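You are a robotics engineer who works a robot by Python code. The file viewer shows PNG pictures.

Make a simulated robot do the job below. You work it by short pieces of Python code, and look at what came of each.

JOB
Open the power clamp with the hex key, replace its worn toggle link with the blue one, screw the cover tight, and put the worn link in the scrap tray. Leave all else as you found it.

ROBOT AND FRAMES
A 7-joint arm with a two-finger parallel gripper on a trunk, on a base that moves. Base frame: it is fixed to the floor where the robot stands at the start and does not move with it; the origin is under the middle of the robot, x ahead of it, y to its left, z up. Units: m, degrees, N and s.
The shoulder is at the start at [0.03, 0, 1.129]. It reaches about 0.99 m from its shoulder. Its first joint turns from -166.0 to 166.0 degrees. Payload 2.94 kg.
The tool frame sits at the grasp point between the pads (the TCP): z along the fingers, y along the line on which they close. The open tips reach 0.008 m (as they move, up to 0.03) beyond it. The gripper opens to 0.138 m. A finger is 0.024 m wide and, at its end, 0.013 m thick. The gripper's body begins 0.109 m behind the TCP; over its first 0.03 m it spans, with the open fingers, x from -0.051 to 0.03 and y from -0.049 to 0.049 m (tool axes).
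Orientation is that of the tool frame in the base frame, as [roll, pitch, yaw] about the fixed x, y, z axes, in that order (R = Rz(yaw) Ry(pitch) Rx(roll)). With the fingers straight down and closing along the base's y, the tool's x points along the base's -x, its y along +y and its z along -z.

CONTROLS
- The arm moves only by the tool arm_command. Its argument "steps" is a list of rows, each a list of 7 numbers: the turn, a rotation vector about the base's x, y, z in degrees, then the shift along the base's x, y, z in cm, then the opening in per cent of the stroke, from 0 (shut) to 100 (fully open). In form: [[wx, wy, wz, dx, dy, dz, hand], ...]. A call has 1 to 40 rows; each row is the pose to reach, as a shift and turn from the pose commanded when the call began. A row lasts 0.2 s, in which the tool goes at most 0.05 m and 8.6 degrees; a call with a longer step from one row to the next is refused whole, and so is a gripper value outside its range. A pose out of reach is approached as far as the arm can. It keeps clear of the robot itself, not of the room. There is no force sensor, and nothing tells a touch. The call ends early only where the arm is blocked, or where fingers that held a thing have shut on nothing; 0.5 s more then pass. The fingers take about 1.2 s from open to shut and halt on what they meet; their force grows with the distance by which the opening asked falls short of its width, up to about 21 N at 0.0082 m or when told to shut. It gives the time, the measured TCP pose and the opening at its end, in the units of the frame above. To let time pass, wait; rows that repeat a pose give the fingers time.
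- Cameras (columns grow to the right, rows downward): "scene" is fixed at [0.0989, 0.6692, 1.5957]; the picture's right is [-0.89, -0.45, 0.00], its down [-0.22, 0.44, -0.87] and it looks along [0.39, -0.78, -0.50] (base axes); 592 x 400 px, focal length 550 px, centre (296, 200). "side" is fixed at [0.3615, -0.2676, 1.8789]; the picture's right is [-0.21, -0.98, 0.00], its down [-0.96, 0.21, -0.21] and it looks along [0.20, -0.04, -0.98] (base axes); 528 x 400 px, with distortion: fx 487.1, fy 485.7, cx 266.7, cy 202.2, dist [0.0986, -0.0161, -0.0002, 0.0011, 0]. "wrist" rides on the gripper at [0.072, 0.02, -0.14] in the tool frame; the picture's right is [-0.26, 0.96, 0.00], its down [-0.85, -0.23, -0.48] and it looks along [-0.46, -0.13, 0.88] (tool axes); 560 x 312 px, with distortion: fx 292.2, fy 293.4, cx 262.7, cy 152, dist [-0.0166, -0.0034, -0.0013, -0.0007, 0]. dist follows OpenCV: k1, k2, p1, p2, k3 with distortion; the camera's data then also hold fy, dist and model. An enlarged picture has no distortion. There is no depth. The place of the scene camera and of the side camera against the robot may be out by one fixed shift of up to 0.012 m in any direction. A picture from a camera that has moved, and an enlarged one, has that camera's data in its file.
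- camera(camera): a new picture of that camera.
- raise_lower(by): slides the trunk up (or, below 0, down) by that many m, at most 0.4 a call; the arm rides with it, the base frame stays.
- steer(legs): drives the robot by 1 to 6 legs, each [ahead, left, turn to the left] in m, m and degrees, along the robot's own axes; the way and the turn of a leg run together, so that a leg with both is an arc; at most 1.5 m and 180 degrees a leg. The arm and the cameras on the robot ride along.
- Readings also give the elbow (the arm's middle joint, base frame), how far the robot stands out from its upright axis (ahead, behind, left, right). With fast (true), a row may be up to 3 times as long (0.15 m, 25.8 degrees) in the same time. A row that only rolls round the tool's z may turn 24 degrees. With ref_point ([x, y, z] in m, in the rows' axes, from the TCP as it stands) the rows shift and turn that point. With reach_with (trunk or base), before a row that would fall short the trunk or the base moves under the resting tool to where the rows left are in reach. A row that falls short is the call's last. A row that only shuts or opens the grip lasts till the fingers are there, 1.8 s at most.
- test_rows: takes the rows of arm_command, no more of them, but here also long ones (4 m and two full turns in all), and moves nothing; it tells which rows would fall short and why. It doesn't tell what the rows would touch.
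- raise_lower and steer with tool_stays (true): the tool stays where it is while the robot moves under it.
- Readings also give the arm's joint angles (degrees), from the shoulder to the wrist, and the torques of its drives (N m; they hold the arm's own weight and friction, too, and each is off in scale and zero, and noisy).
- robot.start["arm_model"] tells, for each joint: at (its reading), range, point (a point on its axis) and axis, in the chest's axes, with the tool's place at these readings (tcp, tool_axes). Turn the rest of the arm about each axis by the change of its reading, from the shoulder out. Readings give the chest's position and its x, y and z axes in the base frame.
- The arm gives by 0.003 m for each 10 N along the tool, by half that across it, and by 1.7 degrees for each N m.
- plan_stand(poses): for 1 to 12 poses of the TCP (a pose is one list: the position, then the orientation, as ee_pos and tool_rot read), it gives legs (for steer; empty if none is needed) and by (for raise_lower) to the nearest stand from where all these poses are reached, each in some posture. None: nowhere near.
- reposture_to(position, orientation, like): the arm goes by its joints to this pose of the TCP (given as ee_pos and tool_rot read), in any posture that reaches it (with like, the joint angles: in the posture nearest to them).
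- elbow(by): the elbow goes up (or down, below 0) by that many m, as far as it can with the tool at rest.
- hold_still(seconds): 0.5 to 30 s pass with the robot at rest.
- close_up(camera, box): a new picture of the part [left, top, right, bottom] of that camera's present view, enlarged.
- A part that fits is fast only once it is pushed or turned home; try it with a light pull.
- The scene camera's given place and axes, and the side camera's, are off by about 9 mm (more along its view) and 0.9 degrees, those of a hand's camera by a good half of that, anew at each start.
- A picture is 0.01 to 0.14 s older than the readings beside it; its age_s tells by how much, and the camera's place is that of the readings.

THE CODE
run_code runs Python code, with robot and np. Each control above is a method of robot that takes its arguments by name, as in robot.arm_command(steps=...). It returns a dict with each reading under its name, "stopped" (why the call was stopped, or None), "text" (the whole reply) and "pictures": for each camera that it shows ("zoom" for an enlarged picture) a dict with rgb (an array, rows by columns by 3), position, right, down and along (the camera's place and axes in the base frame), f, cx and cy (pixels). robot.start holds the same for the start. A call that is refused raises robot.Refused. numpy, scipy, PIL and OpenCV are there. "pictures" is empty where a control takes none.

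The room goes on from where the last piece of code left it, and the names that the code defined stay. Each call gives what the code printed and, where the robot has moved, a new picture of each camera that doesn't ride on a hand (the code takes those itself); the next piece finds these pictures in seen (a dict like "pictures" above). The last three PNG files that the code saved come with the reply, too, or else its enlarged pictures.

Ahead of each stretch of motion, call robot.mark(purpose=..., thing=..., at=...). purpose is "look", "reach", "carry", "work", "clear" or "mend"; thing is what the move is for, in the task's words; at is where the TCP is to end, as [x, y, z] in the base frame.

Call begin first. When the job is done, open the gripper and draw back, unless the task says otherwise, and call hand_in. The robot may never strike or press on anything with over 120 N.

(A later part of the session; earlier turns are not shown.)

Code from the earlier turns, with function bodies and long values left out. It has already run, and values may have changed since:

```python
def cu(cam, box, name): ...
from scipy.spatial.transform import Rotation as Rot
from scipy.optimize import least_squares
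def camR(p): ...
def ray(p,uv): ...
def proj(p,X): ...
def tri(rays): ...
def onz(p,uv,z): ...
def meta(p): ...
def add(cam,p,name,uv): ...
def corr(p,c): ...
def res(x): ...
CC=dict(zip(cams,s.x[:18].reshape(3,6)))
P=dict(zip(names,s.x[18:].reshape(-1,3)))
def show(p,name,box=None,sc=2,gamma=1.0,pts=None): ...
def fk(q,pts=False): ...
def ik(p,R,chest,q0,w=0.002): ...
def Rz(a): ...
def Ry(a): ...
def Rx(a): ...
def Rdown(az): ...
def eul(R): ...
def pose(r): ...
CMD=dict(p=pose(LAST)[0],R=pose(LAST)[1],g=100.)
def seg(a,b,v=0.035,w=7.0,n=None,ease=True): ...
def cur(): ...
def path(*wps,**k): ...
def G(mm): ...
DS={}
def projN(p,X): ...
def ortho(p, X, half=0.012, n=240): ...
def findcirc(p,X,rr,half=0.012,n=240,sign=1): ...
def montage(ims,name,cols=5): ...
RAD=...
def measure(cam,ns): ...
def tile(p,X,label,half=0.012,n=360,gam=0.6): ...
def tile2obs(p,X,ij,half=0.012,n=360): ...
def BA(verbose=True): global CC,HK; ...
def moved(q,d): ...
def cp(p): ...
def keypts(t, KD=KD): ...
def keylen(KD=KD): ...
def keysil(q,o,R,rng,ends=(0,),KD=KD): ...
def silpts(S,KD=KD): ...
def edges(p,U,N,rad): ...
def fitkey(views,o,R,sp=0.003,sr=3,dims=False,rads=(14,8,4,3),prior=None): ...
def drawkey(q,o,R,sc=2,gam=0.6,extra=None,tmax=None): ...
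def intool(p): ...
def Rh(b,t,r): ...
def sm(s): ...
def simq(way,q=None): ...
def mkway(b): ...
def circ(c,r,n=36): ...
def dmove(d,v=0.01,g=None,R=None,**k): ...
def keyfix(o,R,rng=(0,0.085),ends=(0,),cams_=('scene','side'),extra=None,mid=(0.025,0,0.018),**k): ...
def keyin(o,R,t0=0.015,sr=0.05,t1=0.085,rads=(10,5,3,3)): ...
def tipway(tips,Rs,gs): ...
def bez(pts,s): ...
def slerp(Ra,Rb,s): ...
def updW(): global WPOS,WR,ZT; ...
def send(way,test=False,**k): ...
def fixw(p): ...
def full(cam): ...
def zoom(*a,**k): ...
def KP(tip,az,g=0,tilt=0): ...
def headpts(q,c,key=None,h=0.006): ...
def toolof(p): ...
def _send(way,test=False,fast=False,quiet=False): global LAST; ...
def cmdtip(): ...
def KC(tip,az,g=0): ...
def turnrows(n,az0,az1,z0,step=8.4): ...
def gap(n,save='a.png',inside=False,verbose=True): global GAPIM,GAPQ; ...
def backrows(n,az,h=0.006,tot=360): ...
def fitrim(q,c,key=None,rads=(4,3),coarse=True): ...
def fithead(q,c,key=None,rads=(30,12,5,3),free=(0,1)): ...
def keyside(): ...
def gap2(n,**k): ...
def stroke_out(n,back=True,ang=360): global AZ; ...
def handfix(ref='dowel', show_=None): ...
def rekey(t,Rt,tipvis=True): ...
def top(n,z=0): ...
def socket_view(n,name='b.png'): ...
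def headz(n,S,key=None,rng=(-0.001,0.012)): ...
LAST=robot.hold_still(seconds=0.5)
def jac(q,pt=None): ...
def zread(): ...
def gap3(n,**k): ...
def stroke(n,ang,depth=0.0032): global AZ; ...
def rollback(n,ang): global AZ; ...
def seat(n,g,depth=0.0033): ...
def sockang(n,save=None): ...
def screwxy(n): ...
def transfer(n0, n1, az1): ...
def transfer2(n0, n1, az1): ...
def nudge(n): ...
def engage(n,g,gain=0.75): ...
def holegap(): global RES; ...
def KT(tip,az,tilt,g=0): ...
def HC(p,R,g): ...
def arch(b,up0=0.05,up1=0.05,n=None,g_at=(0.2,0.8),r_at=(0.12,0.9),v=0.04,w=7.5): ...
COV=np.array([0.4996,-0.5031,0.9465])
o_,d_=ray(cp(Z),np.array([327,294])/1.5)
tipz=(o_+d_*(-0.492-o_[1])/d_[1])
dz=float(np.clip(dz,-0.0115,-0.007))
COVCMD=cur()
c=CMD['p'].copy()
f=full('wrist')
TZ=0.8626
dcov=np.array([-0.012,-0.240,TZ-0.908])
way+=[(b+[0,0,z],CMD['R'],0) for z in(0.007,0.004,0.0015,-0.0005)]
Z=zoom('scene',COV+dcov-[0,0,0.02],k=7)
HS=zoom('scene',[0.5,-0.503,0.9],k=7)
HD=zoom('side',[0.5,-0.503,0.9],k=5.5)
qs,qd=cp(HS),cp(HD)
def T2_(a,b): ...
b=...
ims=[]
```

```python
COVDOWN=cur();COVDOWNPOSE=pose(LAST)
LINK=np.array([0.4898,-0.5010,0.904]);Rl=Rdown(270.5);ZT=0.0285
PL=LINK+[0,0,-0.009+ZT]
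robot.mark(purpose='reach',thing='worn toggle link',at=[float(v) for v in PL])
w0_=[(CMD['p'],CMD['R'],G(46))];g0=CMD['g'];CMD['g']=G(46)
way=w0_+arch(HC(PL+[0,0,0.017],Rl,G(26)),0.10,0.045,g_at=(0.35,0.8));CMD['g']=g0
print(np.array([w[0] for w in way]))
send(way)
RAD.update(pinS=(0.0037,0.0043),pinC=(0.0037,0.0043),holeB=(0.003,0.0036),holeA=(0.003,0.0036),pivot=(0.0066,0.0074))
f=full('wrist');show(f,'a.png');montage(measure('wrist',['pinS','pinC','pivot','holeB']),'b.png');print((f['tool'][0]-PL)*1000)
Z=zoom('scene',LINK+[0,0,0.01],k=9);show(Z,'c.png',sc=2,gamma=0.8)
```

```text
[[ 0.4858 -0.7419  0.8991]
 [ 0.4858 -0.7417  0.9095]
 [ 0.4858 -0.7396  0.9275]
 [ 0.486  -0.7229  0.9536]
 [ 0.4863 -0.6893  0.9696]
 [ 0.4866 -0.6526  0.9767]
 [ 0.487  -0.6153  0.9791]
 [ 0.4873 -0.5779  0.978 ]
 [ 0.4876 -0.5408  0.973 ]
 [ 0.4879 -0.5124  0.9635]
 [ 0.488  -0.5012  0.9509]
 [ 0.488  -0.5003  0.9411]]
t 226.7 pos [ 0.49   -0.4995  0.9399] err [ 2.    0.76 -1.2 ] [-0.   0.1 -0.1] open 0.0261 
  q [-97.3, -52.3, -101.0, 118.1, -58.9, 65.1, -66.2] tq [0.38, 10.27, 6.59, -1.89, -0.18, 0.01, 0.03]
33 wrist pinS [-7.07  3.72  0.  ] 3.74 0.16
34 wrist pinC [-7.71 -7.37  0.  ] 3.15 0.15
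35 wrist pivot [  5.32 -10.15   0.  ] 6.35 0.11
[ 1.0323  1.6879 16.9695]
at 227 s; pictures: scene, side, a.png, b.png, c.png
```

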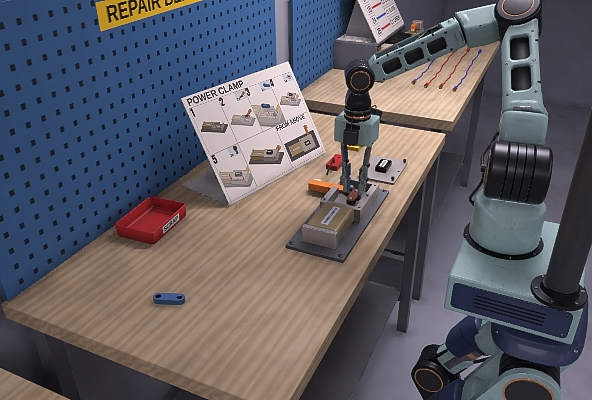

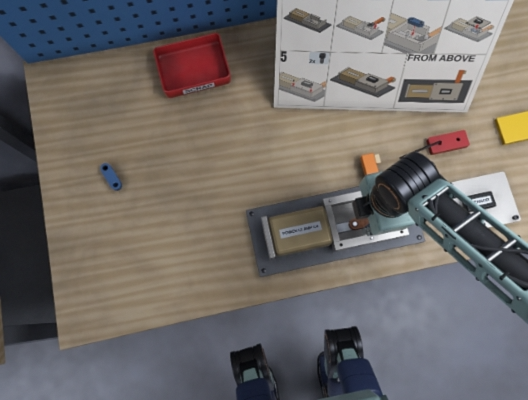

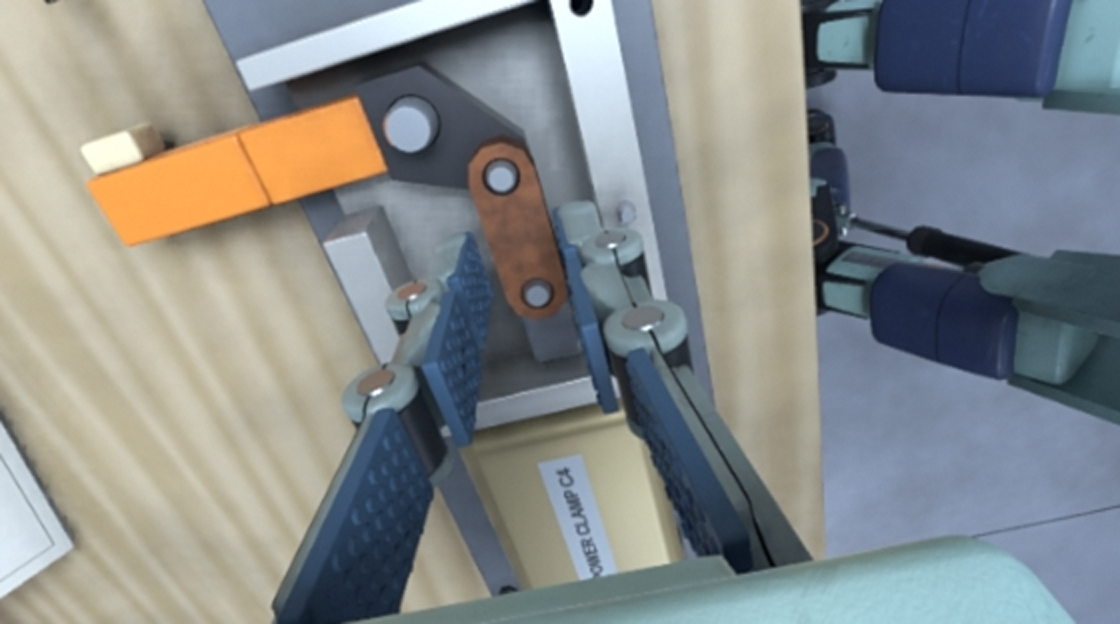

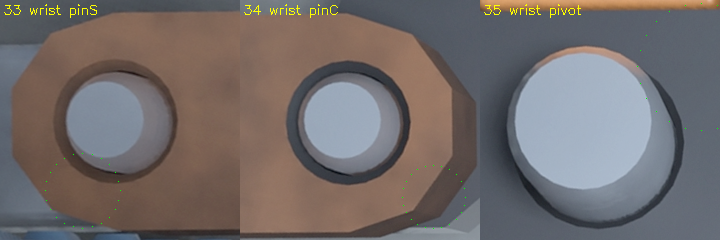

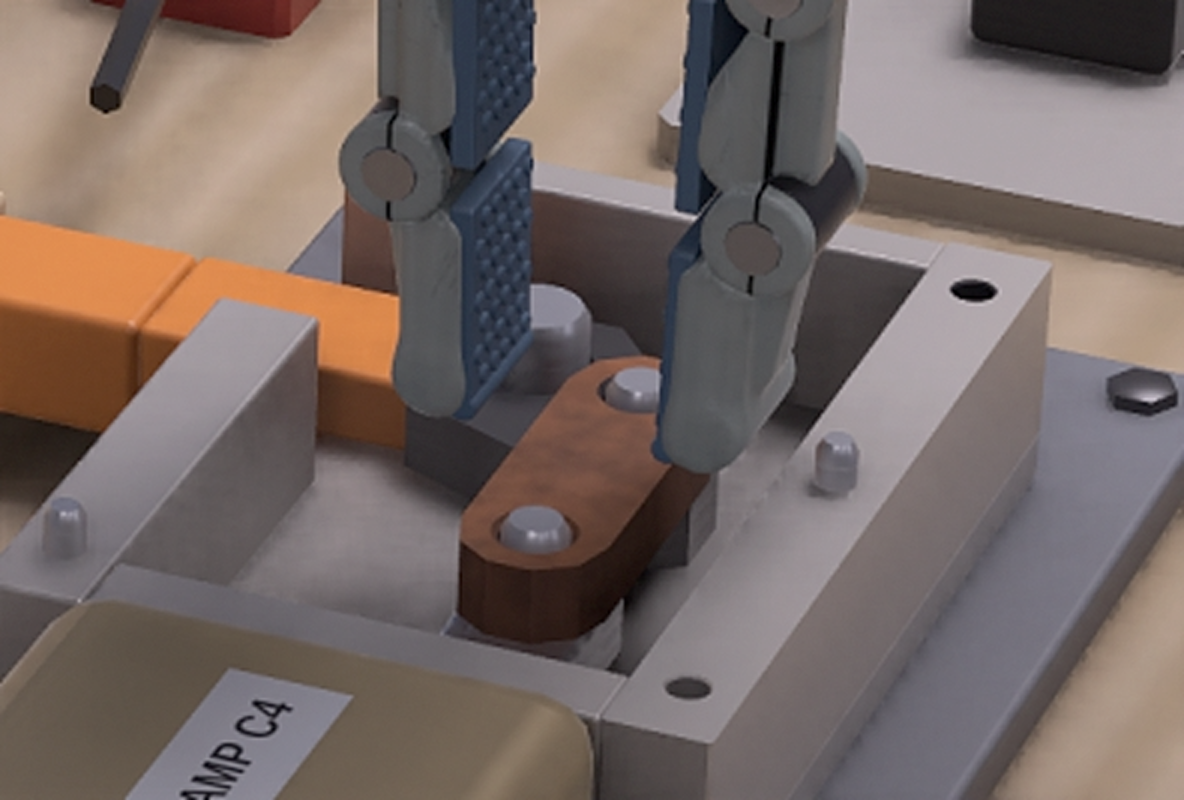

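```python
o_,d_=ray(cp(Z),np.array([571,210.5])/2);print('knuckle mid',o_+d_*(LINK[1]+0.014-o_[1])/d_[1])
o_,d_=ray(cp(Z),np.array([469,419])/2);print('tip',o_+d_*(LINK[1]+0.012-o_[1])/d_[1])
c=CMD['p'].copy()
send([(c+[0,0,z],CMD['R'],G(26)) for z in(-0.005,-0.011,-0.0167)]+[(c+[0,0,-0.0167],CMD['R'],0)])
LINKCMD=cur();LINKW=full('wrist');LINKWZ=zoom('wrist',LINK,k=3,f=LINKW);LINKS=zoom('scene',LINK+[0,0,0.01],k=9)
for n in['pinS','pinC']: print(n,(findcirc(LINKWZ,P[n],RAD[n],sign=-1)[0]-P[n])*1000)
print((LINKW['tool'][0]-PL)*1000)
robot.mark(purpose='work',thing='worn toggle link',at=[float(v) for v in PL+[0,0,0.022]])
c=CMD['p'].copy()
send([(c+[0,0,z],CMD['R'],0) for z in(0.002,0.005,0.009,0.013,0.017,0.022)])
Z=zoom('scene',LINK+[0,0,0.01],k=9);montage([LINKS['rgb'],Z['rgb'],LINKWZ['rgb'],zoom('wrist',LINK,k=3)['rgb']],'a.png',2)
TS=zoom('scene',[0.925,-0.215,0.875],k=6);TD=zoom('side',[0.925,-0.215,0.875],k=5);montage([TS['rgb'],TD['rgb']],'b.png')
```

```text
knuckle mid [ 0.4894 -0.487   0.9513]
tip [ 0.5038 -0.489   0.9138]
t 228.1 pos [ 0.4895 -0.4986  0.9249] err [1.5  1.66 0.5 ] [ 0.1 -0.1 -0.1] open 0.0217 
  q [-98.2, -53.4, -103.0, 118.9, -60.9, 63.2, -65.1] tq [0.02, 11.01, 6.78, -2.09, 0.03, 0.15, 0.04]
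pinS [-1.306   2.0741  0.    ]
pinC [-1.3515  2.0071  0.    ]
[-0.0531  2.1151  1.3534]
t 229.9 pos [ 0.4886 -0.4985  0.9467] err [0.6  1.76 0.3 ] [ 0.1  0.  -0.1] open 0.0217 
  q [-96.6, -51.9, -100.2, 118.1, -58.2, 65.4, -66.8] tq [-0.05, 11.12, 7.29, -2.49, -0.12, 0.1, 0.04]
at 230 s; pictures: scene, side, a.png, b.png
```

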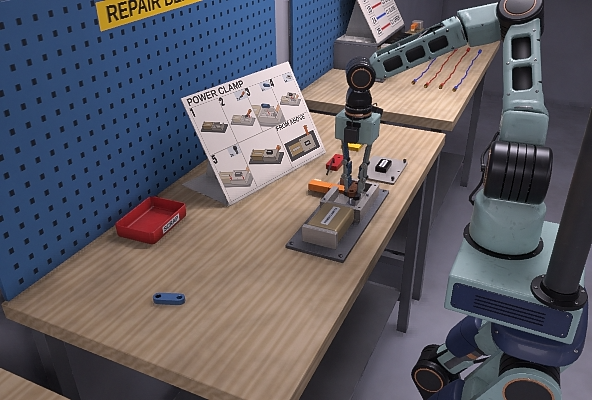

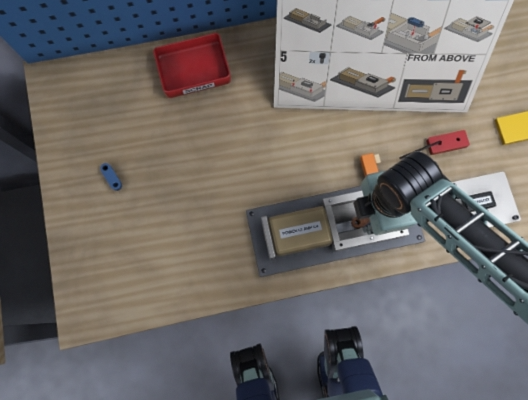

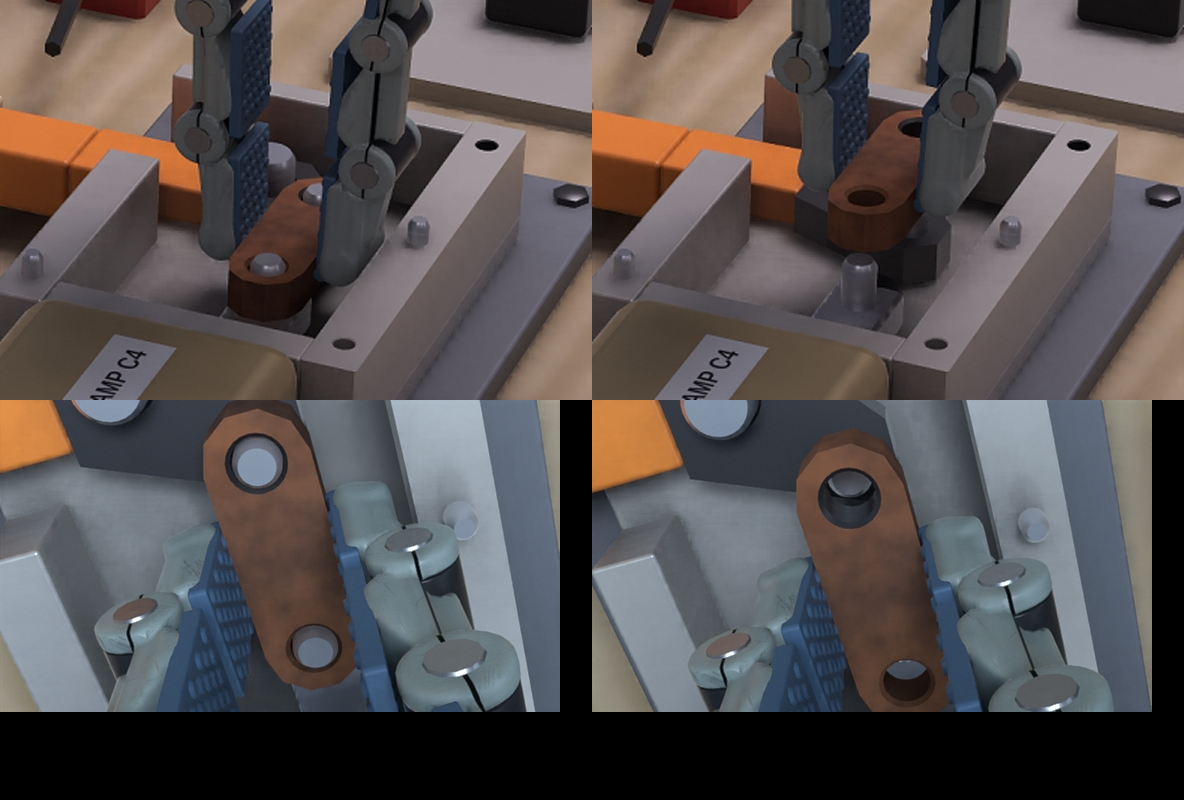

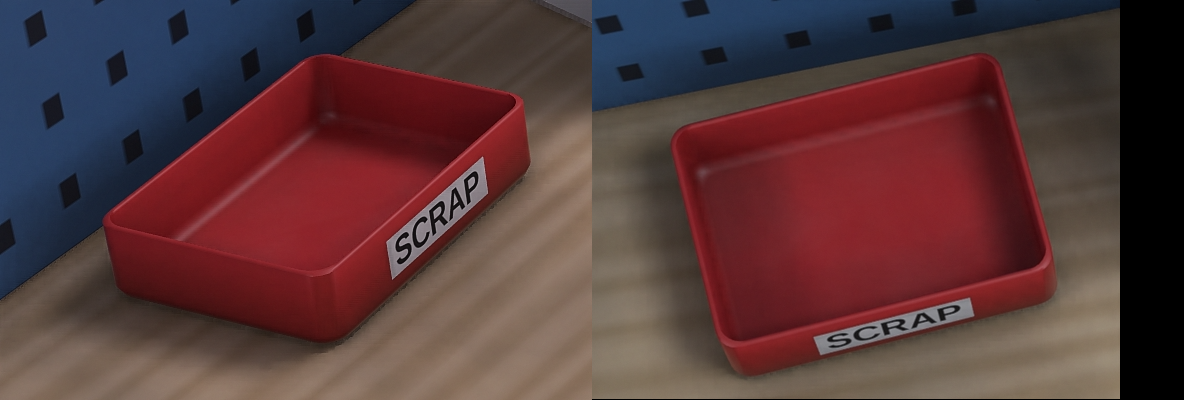

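```python
TR=np.array([tri([ray(cp(TS),a),ray(cp(TD),b)])[0] for a,b in[((104,220),(80,132)),((318,54),(400,57)),((522,97),(458,262)),((330,274),(130,343))]]);print(TR)
print('floor corner',tri([ray(cp(TS),(328,117)),ray(cp(TD),(398,100))]))
fs=corr(robot.start['pictures']['scene'],CC['scene']);fd=corr(robot.start['pictures']['side'],CC['side'])
cl=tri([ray(fs,(229,205)),ray(fd,(274,107))])[0];cr=tri([ray(fs,(326,152)),ray(fd,(468,112))])[0];print('card',cl,cr)
e=(cr-cl)/np.linalg.norm(cr-cl);o_,d_=ray(fs,(181,97));print('card top left',o_+d_*((cl-o_)@e)/(d_@e))
for tilt,x in[(25,0.905),(30,0.91)]:
    Rtr=Rh(8,tilt,262);ptr=np.array([x,-0.20,0.877])-Rtr[:,2]*0.027
    way=arch((ptr,Rtr,0),0.07,0.13);print(tilt,ptr,len(way));send(way,test=True)
Rb=Rdown(21)
print(ik(np.array([0.70,-0.002,0.893]),Rb,np.array(LAST['chest position']),np.array([-27,70,0,45,0,60,170.])))
print(ik(ptr,Rtr,np.array(LAST['chest position']),np.array([-8,70,0,45,0,40,-80.])))
```

```text
[[ 0.9593 -0.1432  0.8979]
 [ 0.9674 -0.2872  0.8969]
 [ 0.8654 -0.2937  0.8969]
 [ 0.8543 -0.1493  0.8984]]
floor corner (array([ 0.9637, -0.2828,  0.8686]), [0.18, 0.18])
card [ 0.7874 -0.3755  0.8674] [ 0.6858 -0.7851  0.8655]
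card top left [ 0.9314 -0.4124  1.1297]
25 [ 0.8937 -0.2016  0.9015] 18
would fall short: row 16, 17, 18 (row 16: joint 1, 2 at its end (1 is at the shoulder); short by 0.006 m and 0.0 degrees; another posture of the arm reaches the last pose; with reach_with the robot looks for a place from which the rows are in reach)
30 [ 0.8966 -0.2019  0.9004] 18
every row is in reach
(array([-44.4553,  66.4497, -39.1713,  51.7342,  37.537 ,  71.9075, 172.    ]), np.float64(0.00043996131864500074))
(array([ -8.9312,  61.0868,  -0.0851,  57.3312,  -0.7123,  31.5856, -80.5857]), np.float64(6.774105930574074e-05))
at 230 s; pictures: scene, side
```

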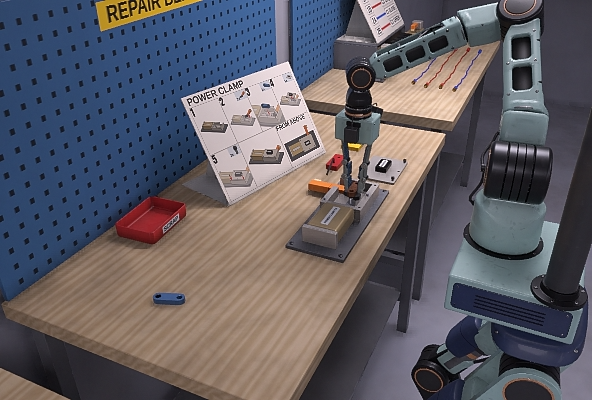

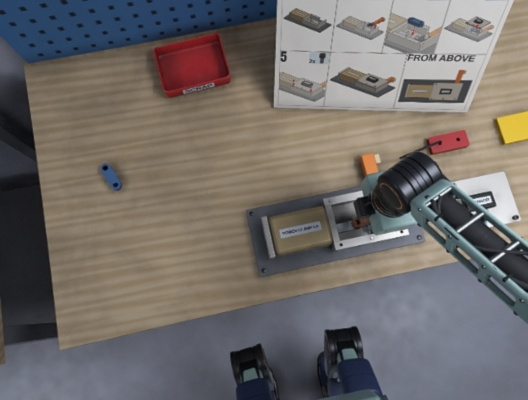

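```python
Rtr=Rh(3,26,270);ptr=np.array([0.920,-0.215,0.880])-Rtr[:,2]*0.027
robot.mark(purpose='carry',thing='worn toggle link',at=[float(v) for v in ptr])
a=CMD['p'].copy();b=np.array([0.46,-0.41,1.03])
send([(bez([a,a+[0,0,0.06],b],s),CMD['R'],0) for s in(0.15,0.35,0.55,0.78,1)])
pm=np.array([0.62,-0.22,1.03]);Rm=Rh(3,10,270)
qm,e=ik(pm,Rm,np.array(LAST['chest position']),np.array([-12,25,0,85,0,60,-80.]));print(qm,e)
try:
    r=robot.reposture_to(position=[float(v) for v in pm],orientation=[float(v) for v in eul(Rm)],like=[float(v) for v in qm]);print(r['text']);LAST=r;CMD.update(p=pm.copy(),R=Rm.copy())
except robot.Refused as ex: print('refused',ex)
```

```text
t 231.4 pos [ 0.4615 -0.4128  1.027 ] err [ 1.5 -2.8 -3. ] [ 0.  -0.  -0.1] open 0.0217 
  q [-92.6, -41.8, -83.6, 123.5, -45.1, 69.4, -60.4] tq [-0.08, 7.73, 5.88, -3.43, -0.07, 0.13, 0.01]
[-12.6462  19.9065  -0.4518 102.2474  -1.9361  47.9885 -79.599 ] 5.6919219977302204e-05
refused it found no way there; nothing moved
at 231 s; pictures: scene, side
```

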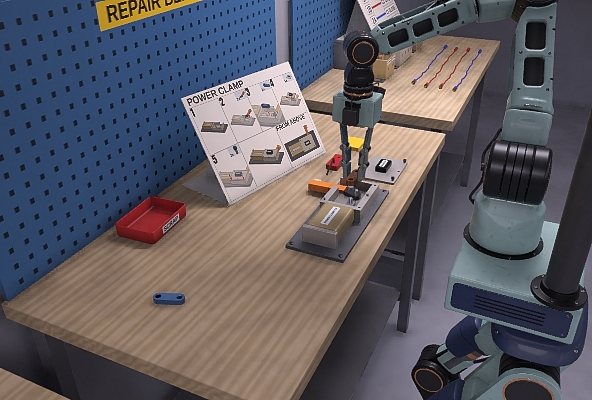

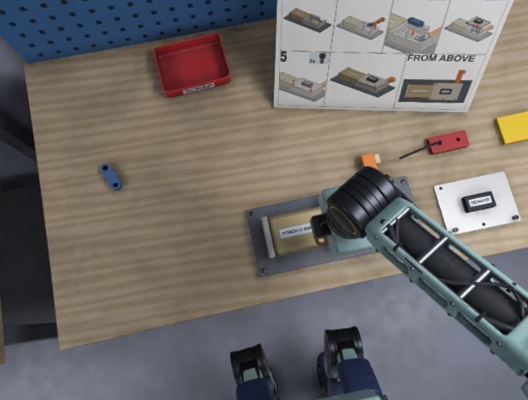

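```python
qc=np.array(LAST['joint angles']);ch=np.array(LAST['chest position']);pc=pose(LAST)[0]
def ik3(p,R,j3,q0):
    def f(q):
        a,B=fk(q);return np.r_[(a+ch-p)*1000,np.degrees(Rot.from_matrix(B@R.T).as_rotvec())*3,q[2]-j3]
    s=least_squares(f,q0);return s.x,np.linalg.norm(s.fun)
CAND=[]
for pm in [np.array([0.55,-0.28,1.04]),np.array([0.62,-0.22,1.03]),np.array([0.68,-0.2,1.03])]:
    for j3 in(-20,-40,-60,-80):
        q,e=ik3(pm,Rm,j3,np.array([j3-10,25,j3,100,20,55,-75.]))
        X=np.array([fk(qc+(q-qc)*s)[0]+ch for s in np.linspace(0,1,21)]);u=(pm-pc)/np.linalg.norm(pm-pc)
        dev=np.linalg.norm(np.cross(X-pc,u),axis=1).max();print(pm,q.round(0),round(e,2),round(dev,3),X[:,2].min().round(3),X[10].round(2));CAND.append((pm,q))
```

```text
[ 0.55 -0.28  1.04] [-24.   8. -20. 117.   4.  45. -91.] 0.0 0.1 1.028 [ 0.5  -0.35  1.13]
[ 0.55 -0.28  1.04] [-42.  10. -40. 117.   9.  46. -95.] 0.0 0.08 1.028 [ 0.49 -0.35  1.11]
[ 0.55 -0.28  1.04] [ -59.   14.  -60.  117.   18.   47. -103.] 0.0 0.062 1.028 [ 0.48 -0.34  1.09]
[ 0.55 -0.28  1.04] [ -72.   27.  -80.  117.   35.   53. -118.] 0.0 0.06 1.028 [ 0.46 -0.33  1.08]
[ 0.62 -0.22  1.03] [-29.  21. -20. 102.   8.  48. -87.] 0.0 0.134 1.028 [ 0.53 -0.34  1.16]
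[ 0.62 -0.22  1.03] [-44.  24. -40. 102.  19.  50. -96.] 0.0 0.114 1.028 [ 0.53 -0.33  1.14]
[ 0.62 -0.22  1.03] [ -57.   32.  -60.  102.   34.   54. -108.] 0.0 0.097 1.028 [ 0.51 -0.32  1.12]
[ 0.62 -0.22  1.03] [ -66.   47.  -80.  102.   54.   66. -121.] 0.0 0.092 1.028 [ 0.48 -0.32  1.11]
[ 0.68 -0.2   1.03] [-27.  30. -20.  88.  11.  54. -88.] 0.0 0.165 1.028 [ 0.56 -0.33  1.19]
[ 0.68 -0.2   1.03] [-41.  34. -40.  88.  25.  56. -98.] 0.0 0.146 1.028 [ 0.55 -0.33  1.17]
[ 0.68 -0.2   1.03] [ -52.   43.  -60.   88.   41.   62. -108.] 0.0 0.13 1.028 [ 0.53 -0.33  1.16]
[ 0.68 -0.2   1.03] [ -58.   56.  -80.   88.   61.   74. -119.] 0.0 0.122 1.028 [ 0.51 -0.33  1.15]
at 231 s; pictures: none, as the robot has not moved
```

```python
for i in(4,5,0,1,6,2):
    pm,qm=CAND[i]
    try:
        r=robot.reposture_to(position=[float(v) for v in pm],orientation=[float(v) for v in eul(Rm)],like=[float(v) for v in qm]);print(i,r['text']);LAST=r;CMD.update(p=pm.copy(),R=Rm.copy());break
    except robot.Refused as ex: print(i,'refused',ex)
```

```text
4 refused it found no way there; nothing moved
5 clock: 235.4
ee_pos: [0.6199, -0.22, 1.0306]
tool_rot: [-169.9, 0.2, -87.1]
opening: 0.0217
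joint angles: [-41.9, 23.7, -36.7, 102.3, 17.4, 49.3, -94.8]
joint torques: [0.03, -11.3, -2.37, -4.49, -0.12, -0.39, -0.01]
elbow: [0.2528, -0.2246, 1.4452]
trunk travel left (down, up): [-0.349, 0.104]
robot x, y, heading: [0.0829, -0.3219, -0.5]
stands out: [0.566, 0.283, 0.283, 0.283]
chest position: [0.0841, -0.322, 1.1282]
chest axes: [[1.0, -0.0076, -0.0001], [0.0076, 1.0, 0.0], [0.0001, 0.0, 1.0]]
at 235 s; pictures: scene, side
```

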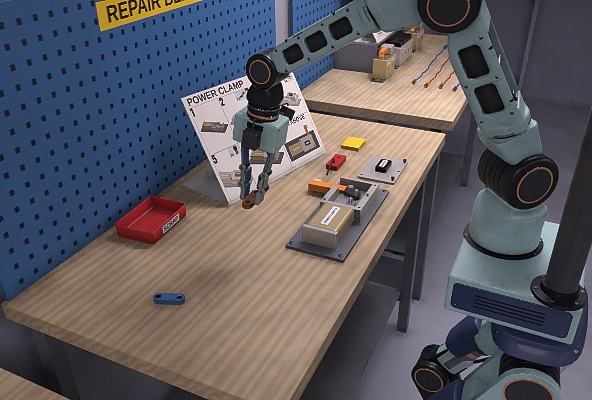

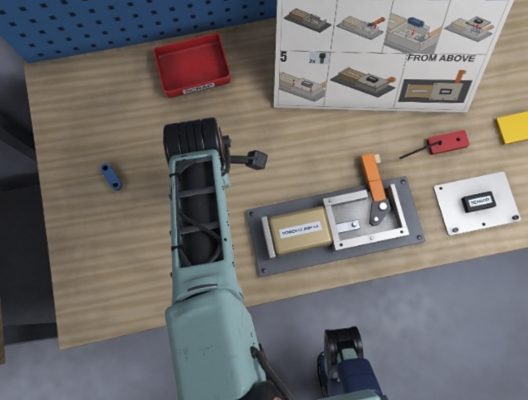

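```python
ptr=np.array([0.920,-0.208,0.8785])-Rtr[:,2]*0.027
a=cur();pts=[a[0],np.array([0.84,-0.21,1.02]),ptr+[-0.012,0,0.075],ptr];ss=[0.05,0.11,0.18,0.25,0.33,0.42,0.52,0.63,0.75,0.85,0.92,0.97,1]
way=[(bez(pts,s),slerp(a[1],Rtr,sm(s/0.6)),0) for s in ss];send(way,test=True)
send(way)
Z=zoom('scene',[0.915,-0.21,0.89],k=6);montage([Z['rgb'],full('wrist')['rgb']],'a.png')
```

```text
every row is in reach
t 238.5 pos [ 0.908  -0.2081  0.905 ] err [-0.18  0.52  2.23] [0.19 0.11 0.  ] open 0.0217 
  q [-18.8, 68.8, -25.9, 43.6, 27.5, 45.6, -94.2] tq [0.45, -19.92, -2.83, -5.37, -0.15, -0.77, 0.04]
at 239 s; pictures: scene, side, a.png
```

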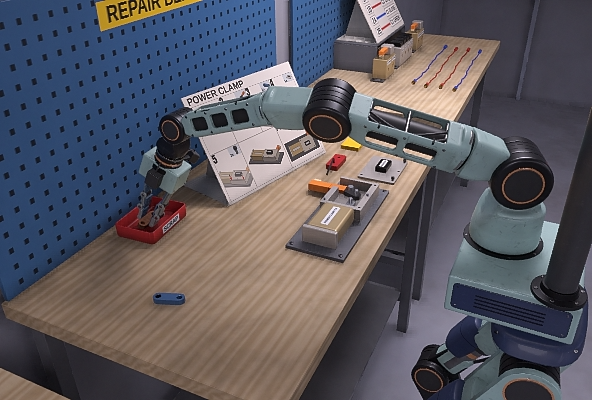

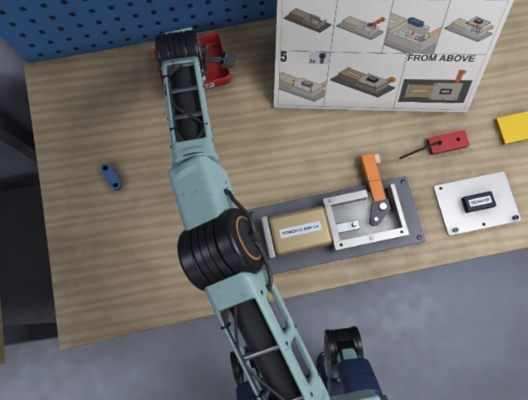

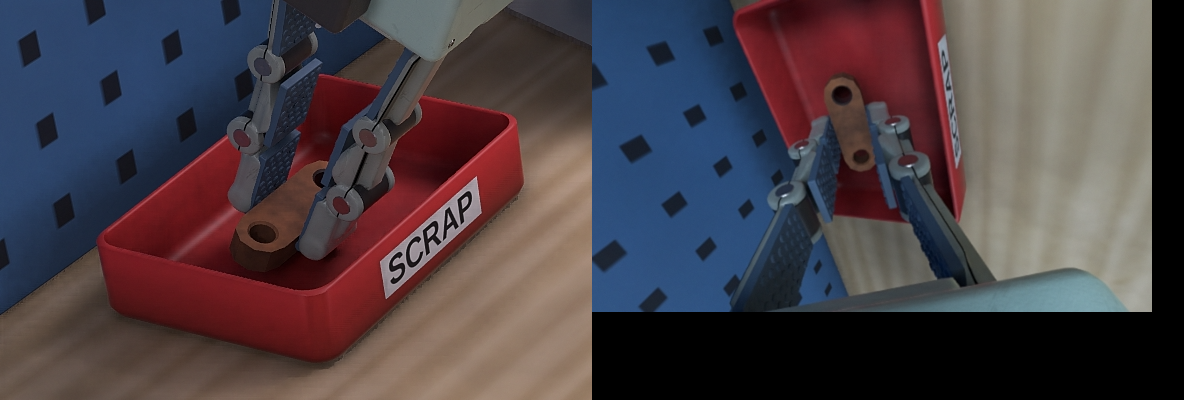

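```python
c=CMD['p']+[0,0,-0.003]
send([(c,CMD['R'],0),(c,CMD['R'],G(32))],quiet=True)
BL=0.5*(P['ldark']+P['lplain']);d=P['ldark']-P['lplain'];azb=np.degrees(np.arctan2(d[1],d[0]))+180;PB=BL+[0,0,0.019];print(BL,azb)
robot.mark(purpose='reach',thing='blue toggle link',at=[float(v) for v in PB])
a=cur();b=PB+[0,0,0.022];pts=[a[0],a[0]+[-0.015,0,0.06],a[0]+[-0.06,0.01,0.11],b+[0.02,-0.02,0.09],b+[0,0,0.04],b];ss=[0.04,0.1,0.18,0.27,0.35,0.42,0.48,0.54,0.6,0.66,0.73,0.81,0.9,0.96,1]
way=[(bez(pts,s),slerp(a[1],Rdown(azb),np.clip((i-2)/11,0,1)),G(32)) for i,s in enumerate(ss)];send(way,test=True)
send(way)
f=full('wrist');show(f,'a.png');RAD['lplain']=(0.0061,0.0066);RAD['ldark']=(0.0061,0.0066);montage(measure('wrist',['ldark','lplain']),'b.png');print((f['tool'][0]-PB)*1000)
montage([zoom('scene',BL+[0,0,0.02],k=6)['rgb'],zoom('scene',[0.915,-0.21,0.89],k=6)['rgb']],'c.png')
```

```text
[ 0.6999 -0.0023  0.8746] 200.8515027330819
every row is in reach
t 242.7 pos [ 0.6973 -0.0012  0.9154] err [-2.64  1.07 -0.19] [-0.02 -0.22 -0.05] open 0.0314 
  q [-45.5, 65.0, -40.6, 51.6, 37.8, 73.8, -7.8] tq [0.28, -18.23, -3.76, -3.55, -0.08, 0.09, 0.0]
36 wrist ldark [0.13 3.64 0.  ] 6.25 0.76
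37 wrist lplain [0.   3.54 0.  ] 6.15 0.4
[-1.9267 -0.1637 21.969 ]
at 243 s; pictures: scene, side, a.png, b.png, c.png
```

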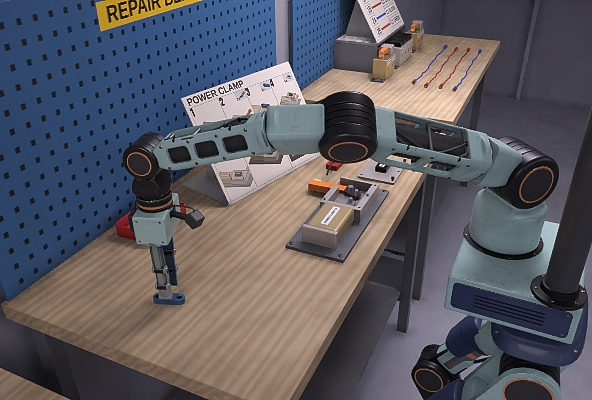

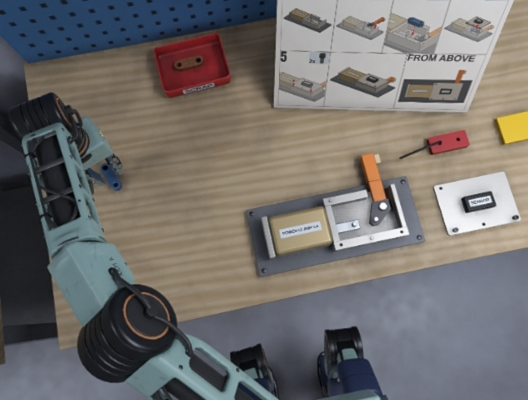

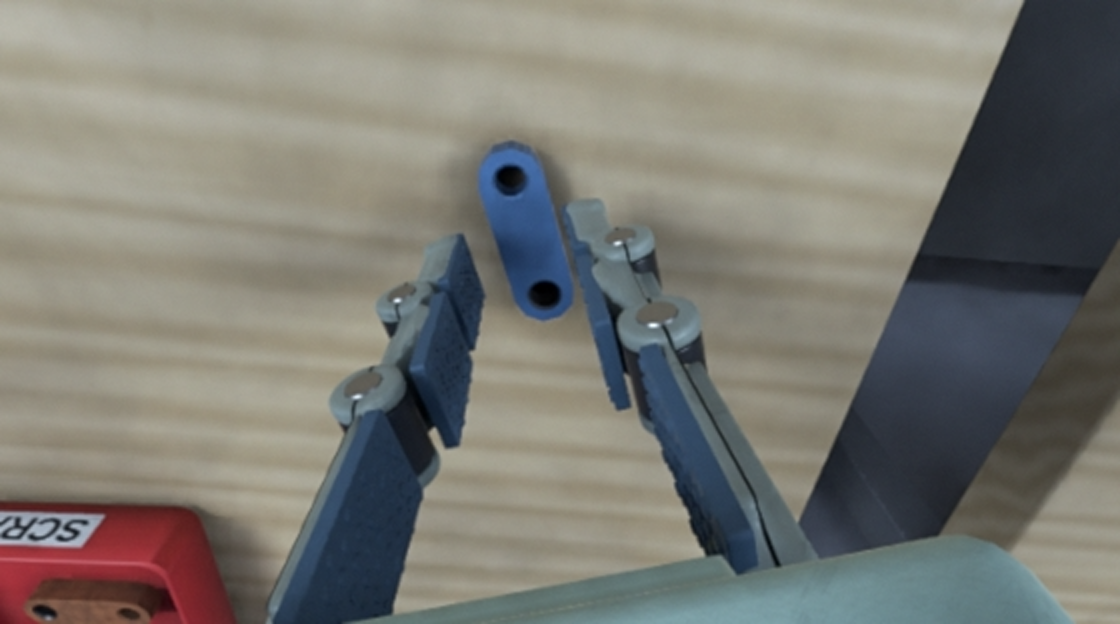

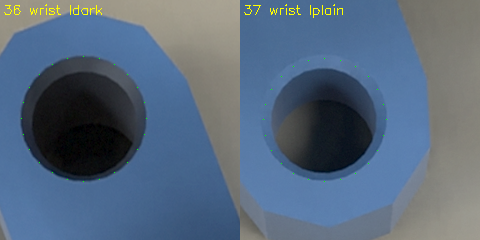

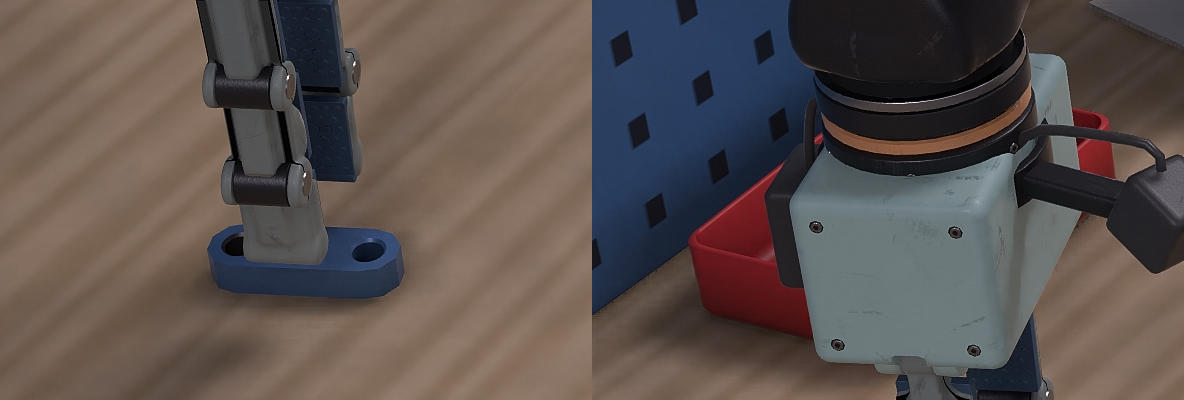

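```python
ims=[]
for cam in('scene','side'):
    for n in('pinS','pinC'):
        Y,r_,s_,vis=findcirc(zoom(cam,P[n],k=8),P[n],RAD[n],sign=-1);print(cam,n,((Y-P[n])*1000).round(2),round(s_,2));ims.append(vis)
montage(ims,'c.png')
c=CMD['p']+[0.0024,0.0028,0]
send([(c+[-0.0006,-0.0007,-0.007],CMD['R'],G(32)),(c+[0,0,-0.015],CMD['R'],G(32)),(c+[0,0,-0.022],CMD['R'],G(32)),(c+[0,0,-0.022],CMD['R'],0)])
BZ=zread();print('grip z above link top',BZ-BL[2])
Rl=Rdown(90.5);hov=LINK+[0,0,BZ-BL[2]+0.0135+0.007]-0.001*Rl[:,1]
robot.mark(purpose='carry',thing='blue toggle link',at=[float(v) for v in hov-[0,0,0.0205]])
way=arch((hov+[0,0,0.006],Rl,0),0.14,0.07)+[(hov+[0,0,0.003],Rl,0),(hov,Rl,0)];print(np.array([w[0] for w in way])[::2])
send(way)
f=full('wrist');WZ=zoom('wrist',LINK+[0,0,0.015],k=2.6,f=f);show(WZ,'a.png',gamma=0.7);Z=zoom('scene',LINK+[0,0,0.01],k=9);show(Z,'b.png',gamma=0.7)
```

```text
scene pinS [ 0.16 -0.94  0.  ] 0.56
scene pinC [ 0.9  -2.23  0.  ] 0.54
side pinS [-0.02 -0.05  0.  ] 0.62
side pinC [ 0.32 -0.33  0.  ] 0.83
t 244.1 pos [ 0.7018 -0.0005  0.8939] err [-0.54 -1.03  0.31] [-0.02 -0.22 -0.05] open 0.022 
  q [-44.8, 67.1, -39.8, 50.4, 38.0, 72.5, -7.6] tq [0.33, -18.2, -4.02, -3.58, -0.14, 0.09, 0.03]
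grip z above link top 0.01945971409680225
[[ 0.7023  0.0004  0.9049]
 [ 0.6945 -0.0179  0.9549]
 [ 0.6674 -0.0814  0.9868]
 [ 0.6397 -0.1466  0.9995]
 [ 0.6118 -0.2122  1.0055]
 [ 0.5839 -0.2776  1.0074]
 [ 0.5564 -0.3421  1.0058]
 [ 0.5298 -0.4046  1.0004]
 [ 0.5043 -0.4645  0.9885]
 [ 0.4891 -0.5004  0.9604]
 [ 0.4888 -0.501   0.947 ]]
t 248.8 pos [ 0.4882 -0.5023  0.9421] err [-0.6  -1.29 -1.86] [-0.   0.  -0.1] open 0.022 
  q [-29.3, 42.6, -70.4, 118.1, 49.5, 56.8, 21.6] tq [0.66, -9.23, -5.64, -2.81, -0.1, 0.09, -0.03]
at 249 s; pictures: scene, side, c.png, a.png, b.png
```

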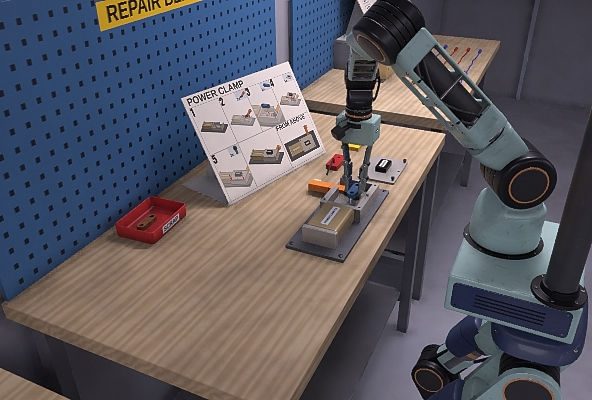

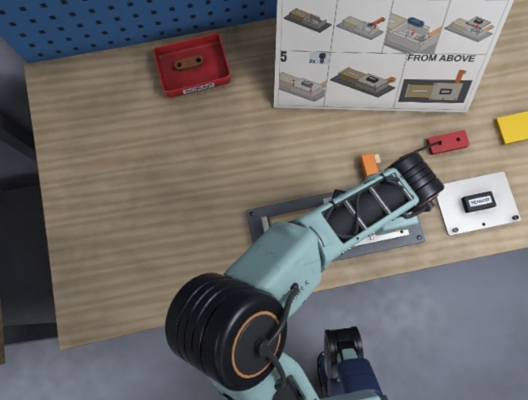

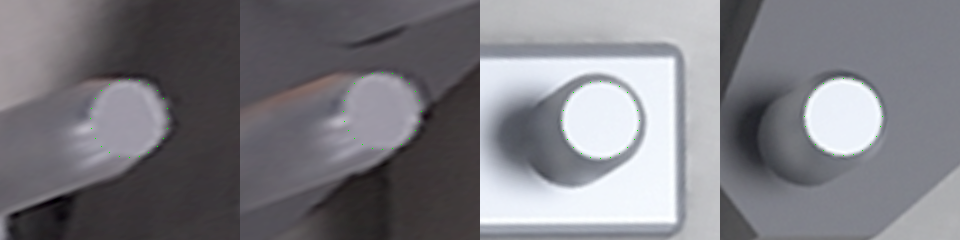

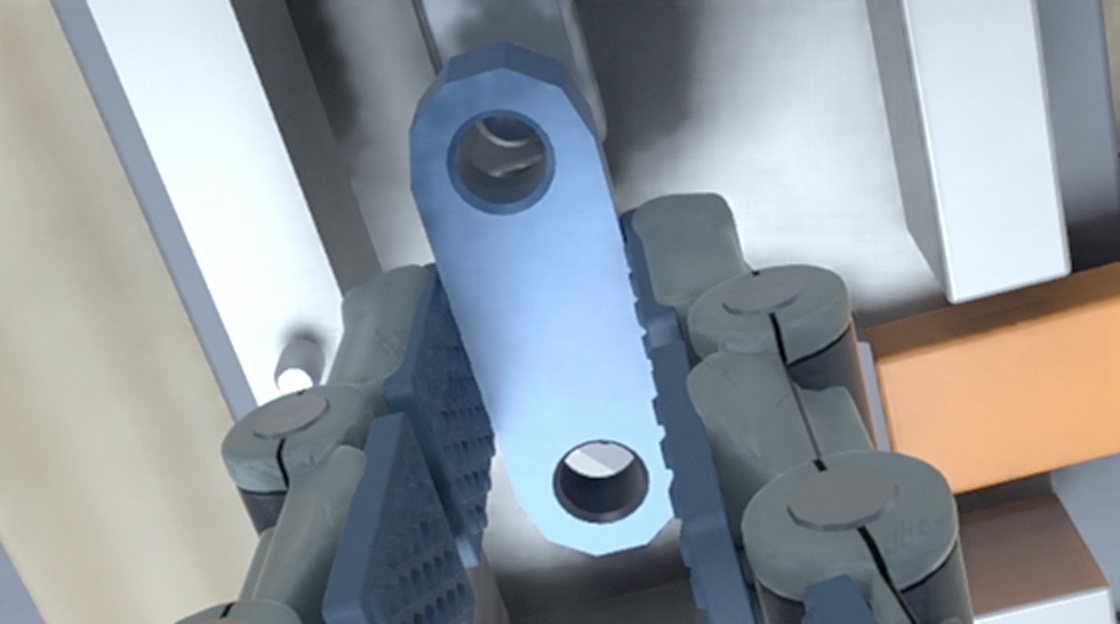

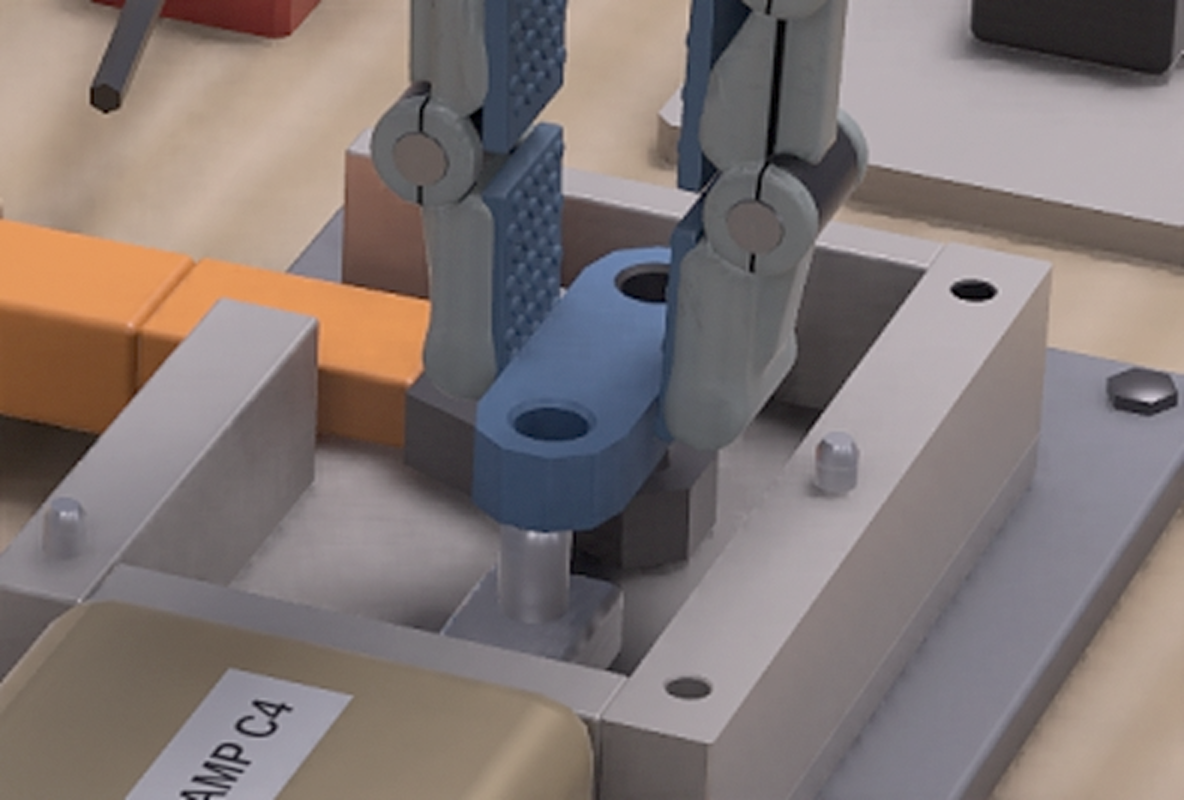

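```python
PINS={'S':np.array([0.4896,-0.4790,0.9055]),'C':np.array([0.4904,-0.5235,0.9055])}
def reffix(refs):
    f=full('wrist');DS.pop(f['stop'],None);ds=[];ims=[]
    for n,X,rr,sg in refs:
        W=zoom('wrist',X,f=f)
        if W is None: continue
        Y,r_,s_,vis=findcirc(W,X,rr,sign=sg,half=0.009);print(n,((Y-X)*1000).round(2),round(r_*1000,2),round(s_,2));ims.append(vis)
        if s_>0.5: ds.append(X-Y)
    DS[f['stop']]=np.r_[np.mean(ds,0),0,0,0];return f,ims
def linkgap(zg):
    f,ims=reffix([('holeA',P['holeA'],(0.003,0.0036),1)]);out=[]
    for k in'SC':
        X=np.r_[PINS[k][:2],zg];rs=[]
        for p in(zoom('wrist',X,f=f),zoom('scene',X,k=9)):
            Y,r_,s_,vis=findcirc(p,X,(0.00612,0.0063));ims.append(vis);rs.append(ray(cp(p),projN(cp(p),Y)))
        Y,e=tri(rs);print(k,((Y-PINS[k])*1000).round(2),e);out.append(Y-PINS[k])
    montage(ims,'a.png');return out
lg=linkgap(0.923)
```

```text
holeA [-0.09  0.25  0.  ] 3.02 0.69
S [-1.   -1.54 16.06] [0.05, 0.05]
C [-1.18 -0.97 15.99] [0.2, 0.2]
at 249 s; pictures: a.png
```

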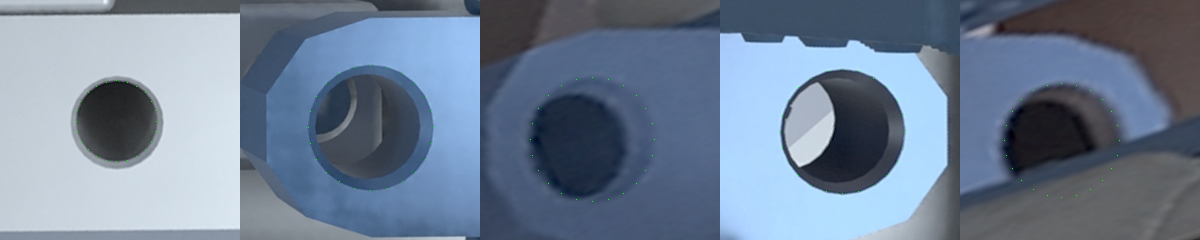

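```python
robot.mark(purpose='work',thing='blue toggle link',at=[float(v) for v in hov-[0,0,0.0195]])
c=CMD['p'].copy();d=np.array([0.001,0.0013,0])
send([(c+d*a+[0,0,z],CMD['R'],0) for a,z in((0.8,-0.0015),(1,-0.0035),(1,-0.0055),(1,-0.0078))])
lg=linkgap(0.914)
Z=zoom('scene',LINK+[0,0,0.01],k=9);show(Z,'b.png',gamma=0.7,sc=1.5)
```

```text
t 249.9 pos [ 0.4884 -0.5003  0.9358] err [-1.4  -0.59 -0.36] [-0.  0.  0.] open 0.022 
  q [-28.9, 43.0, -69.4, 118.3, 50.3, 56.0, 21.3] tq [0.1, -8.97, -5.73, -2.48, -0.1, 0.0, 0.09]
holeA [-0.05  0.84  0.  ] 3.03 0.69
S [ 0.17 -0.24  9.67] [0.06, 0.06]
C [-0.17  0.24  9.54] [0.01, 0.01]
at 250 s; pictures: scene, side, a.png, b.png
```

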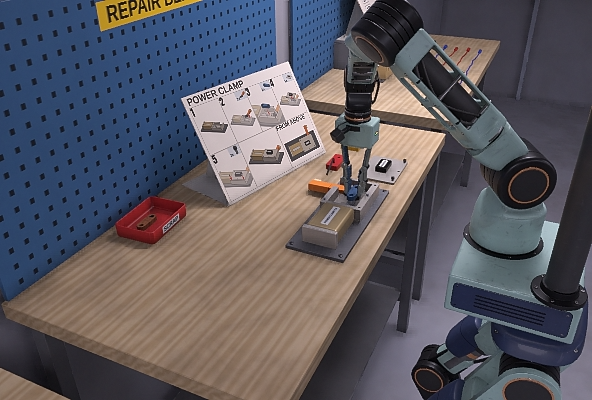

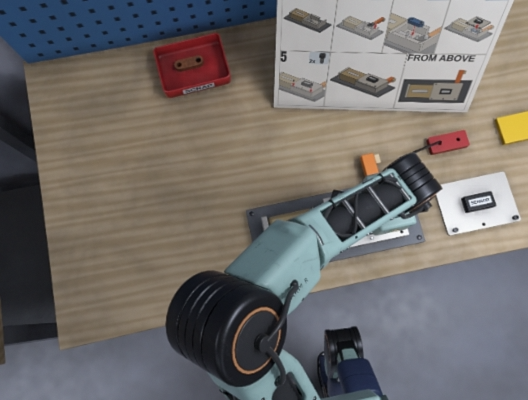

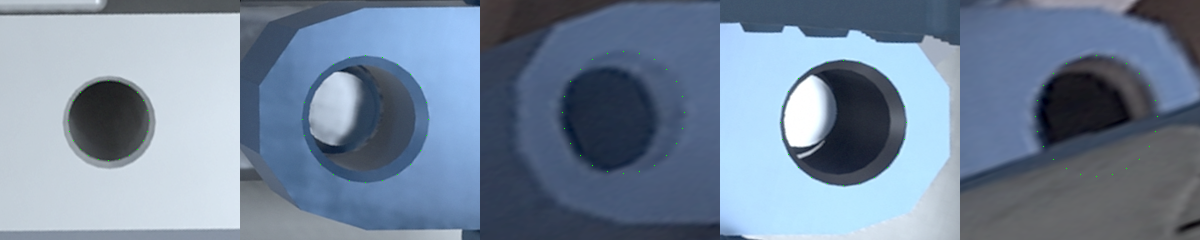

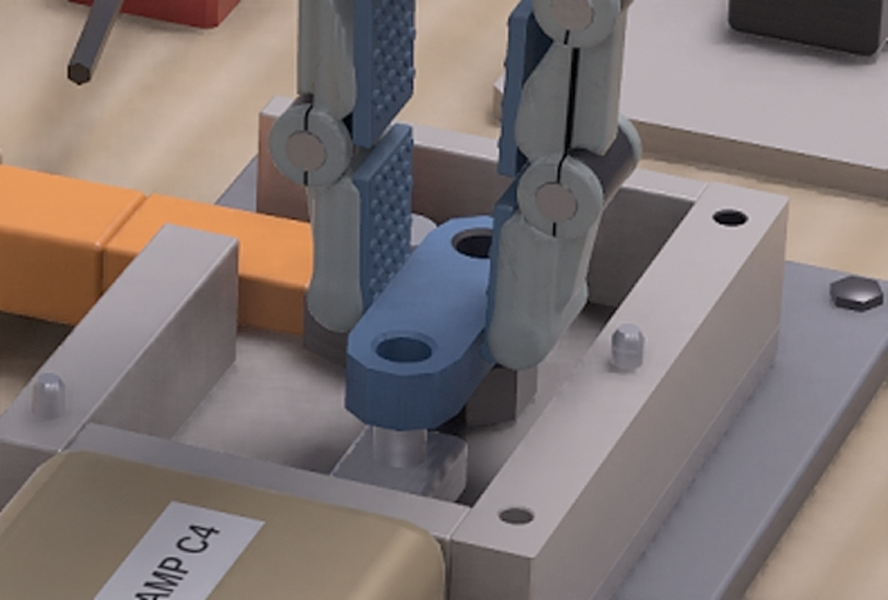

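```python
c=CMD['p'].copy()
send([(c+[0,0,z],CMD['R'],0) for z in(-0.002,-0.005,-0.008,-0.0103,-0.012)])
lg=linkgap(0.904)
Z=zoom('scene',LINK+[0,0,0.01],k=9);show(Z,'b.png',gamma=0.7,sc=1.5)
```

```text
t 251.2 pos [ 0.4886 -0.5011  0.9251] err [-1.2  -1.39  0.94] [ 0.  -0.1  0. ] open 0.022 
  q [-27.9, 43.7, -67.8, 118.6, 51.5, 54.8, 20.5] tq [-0.35, -9.06, -5.52, -2.41, -0.11, 0.06, 0.11]
holeA [ 0.26 -0.68  0.  ] 3.04 0.7
S [ 0.31 -0.12 -1.38] [0.13, 0.13]
C [ 0.02  0.2  -1.36] [0.05, 0.05]
at 251 s; pictures: scene, side, a.png, b.png
```

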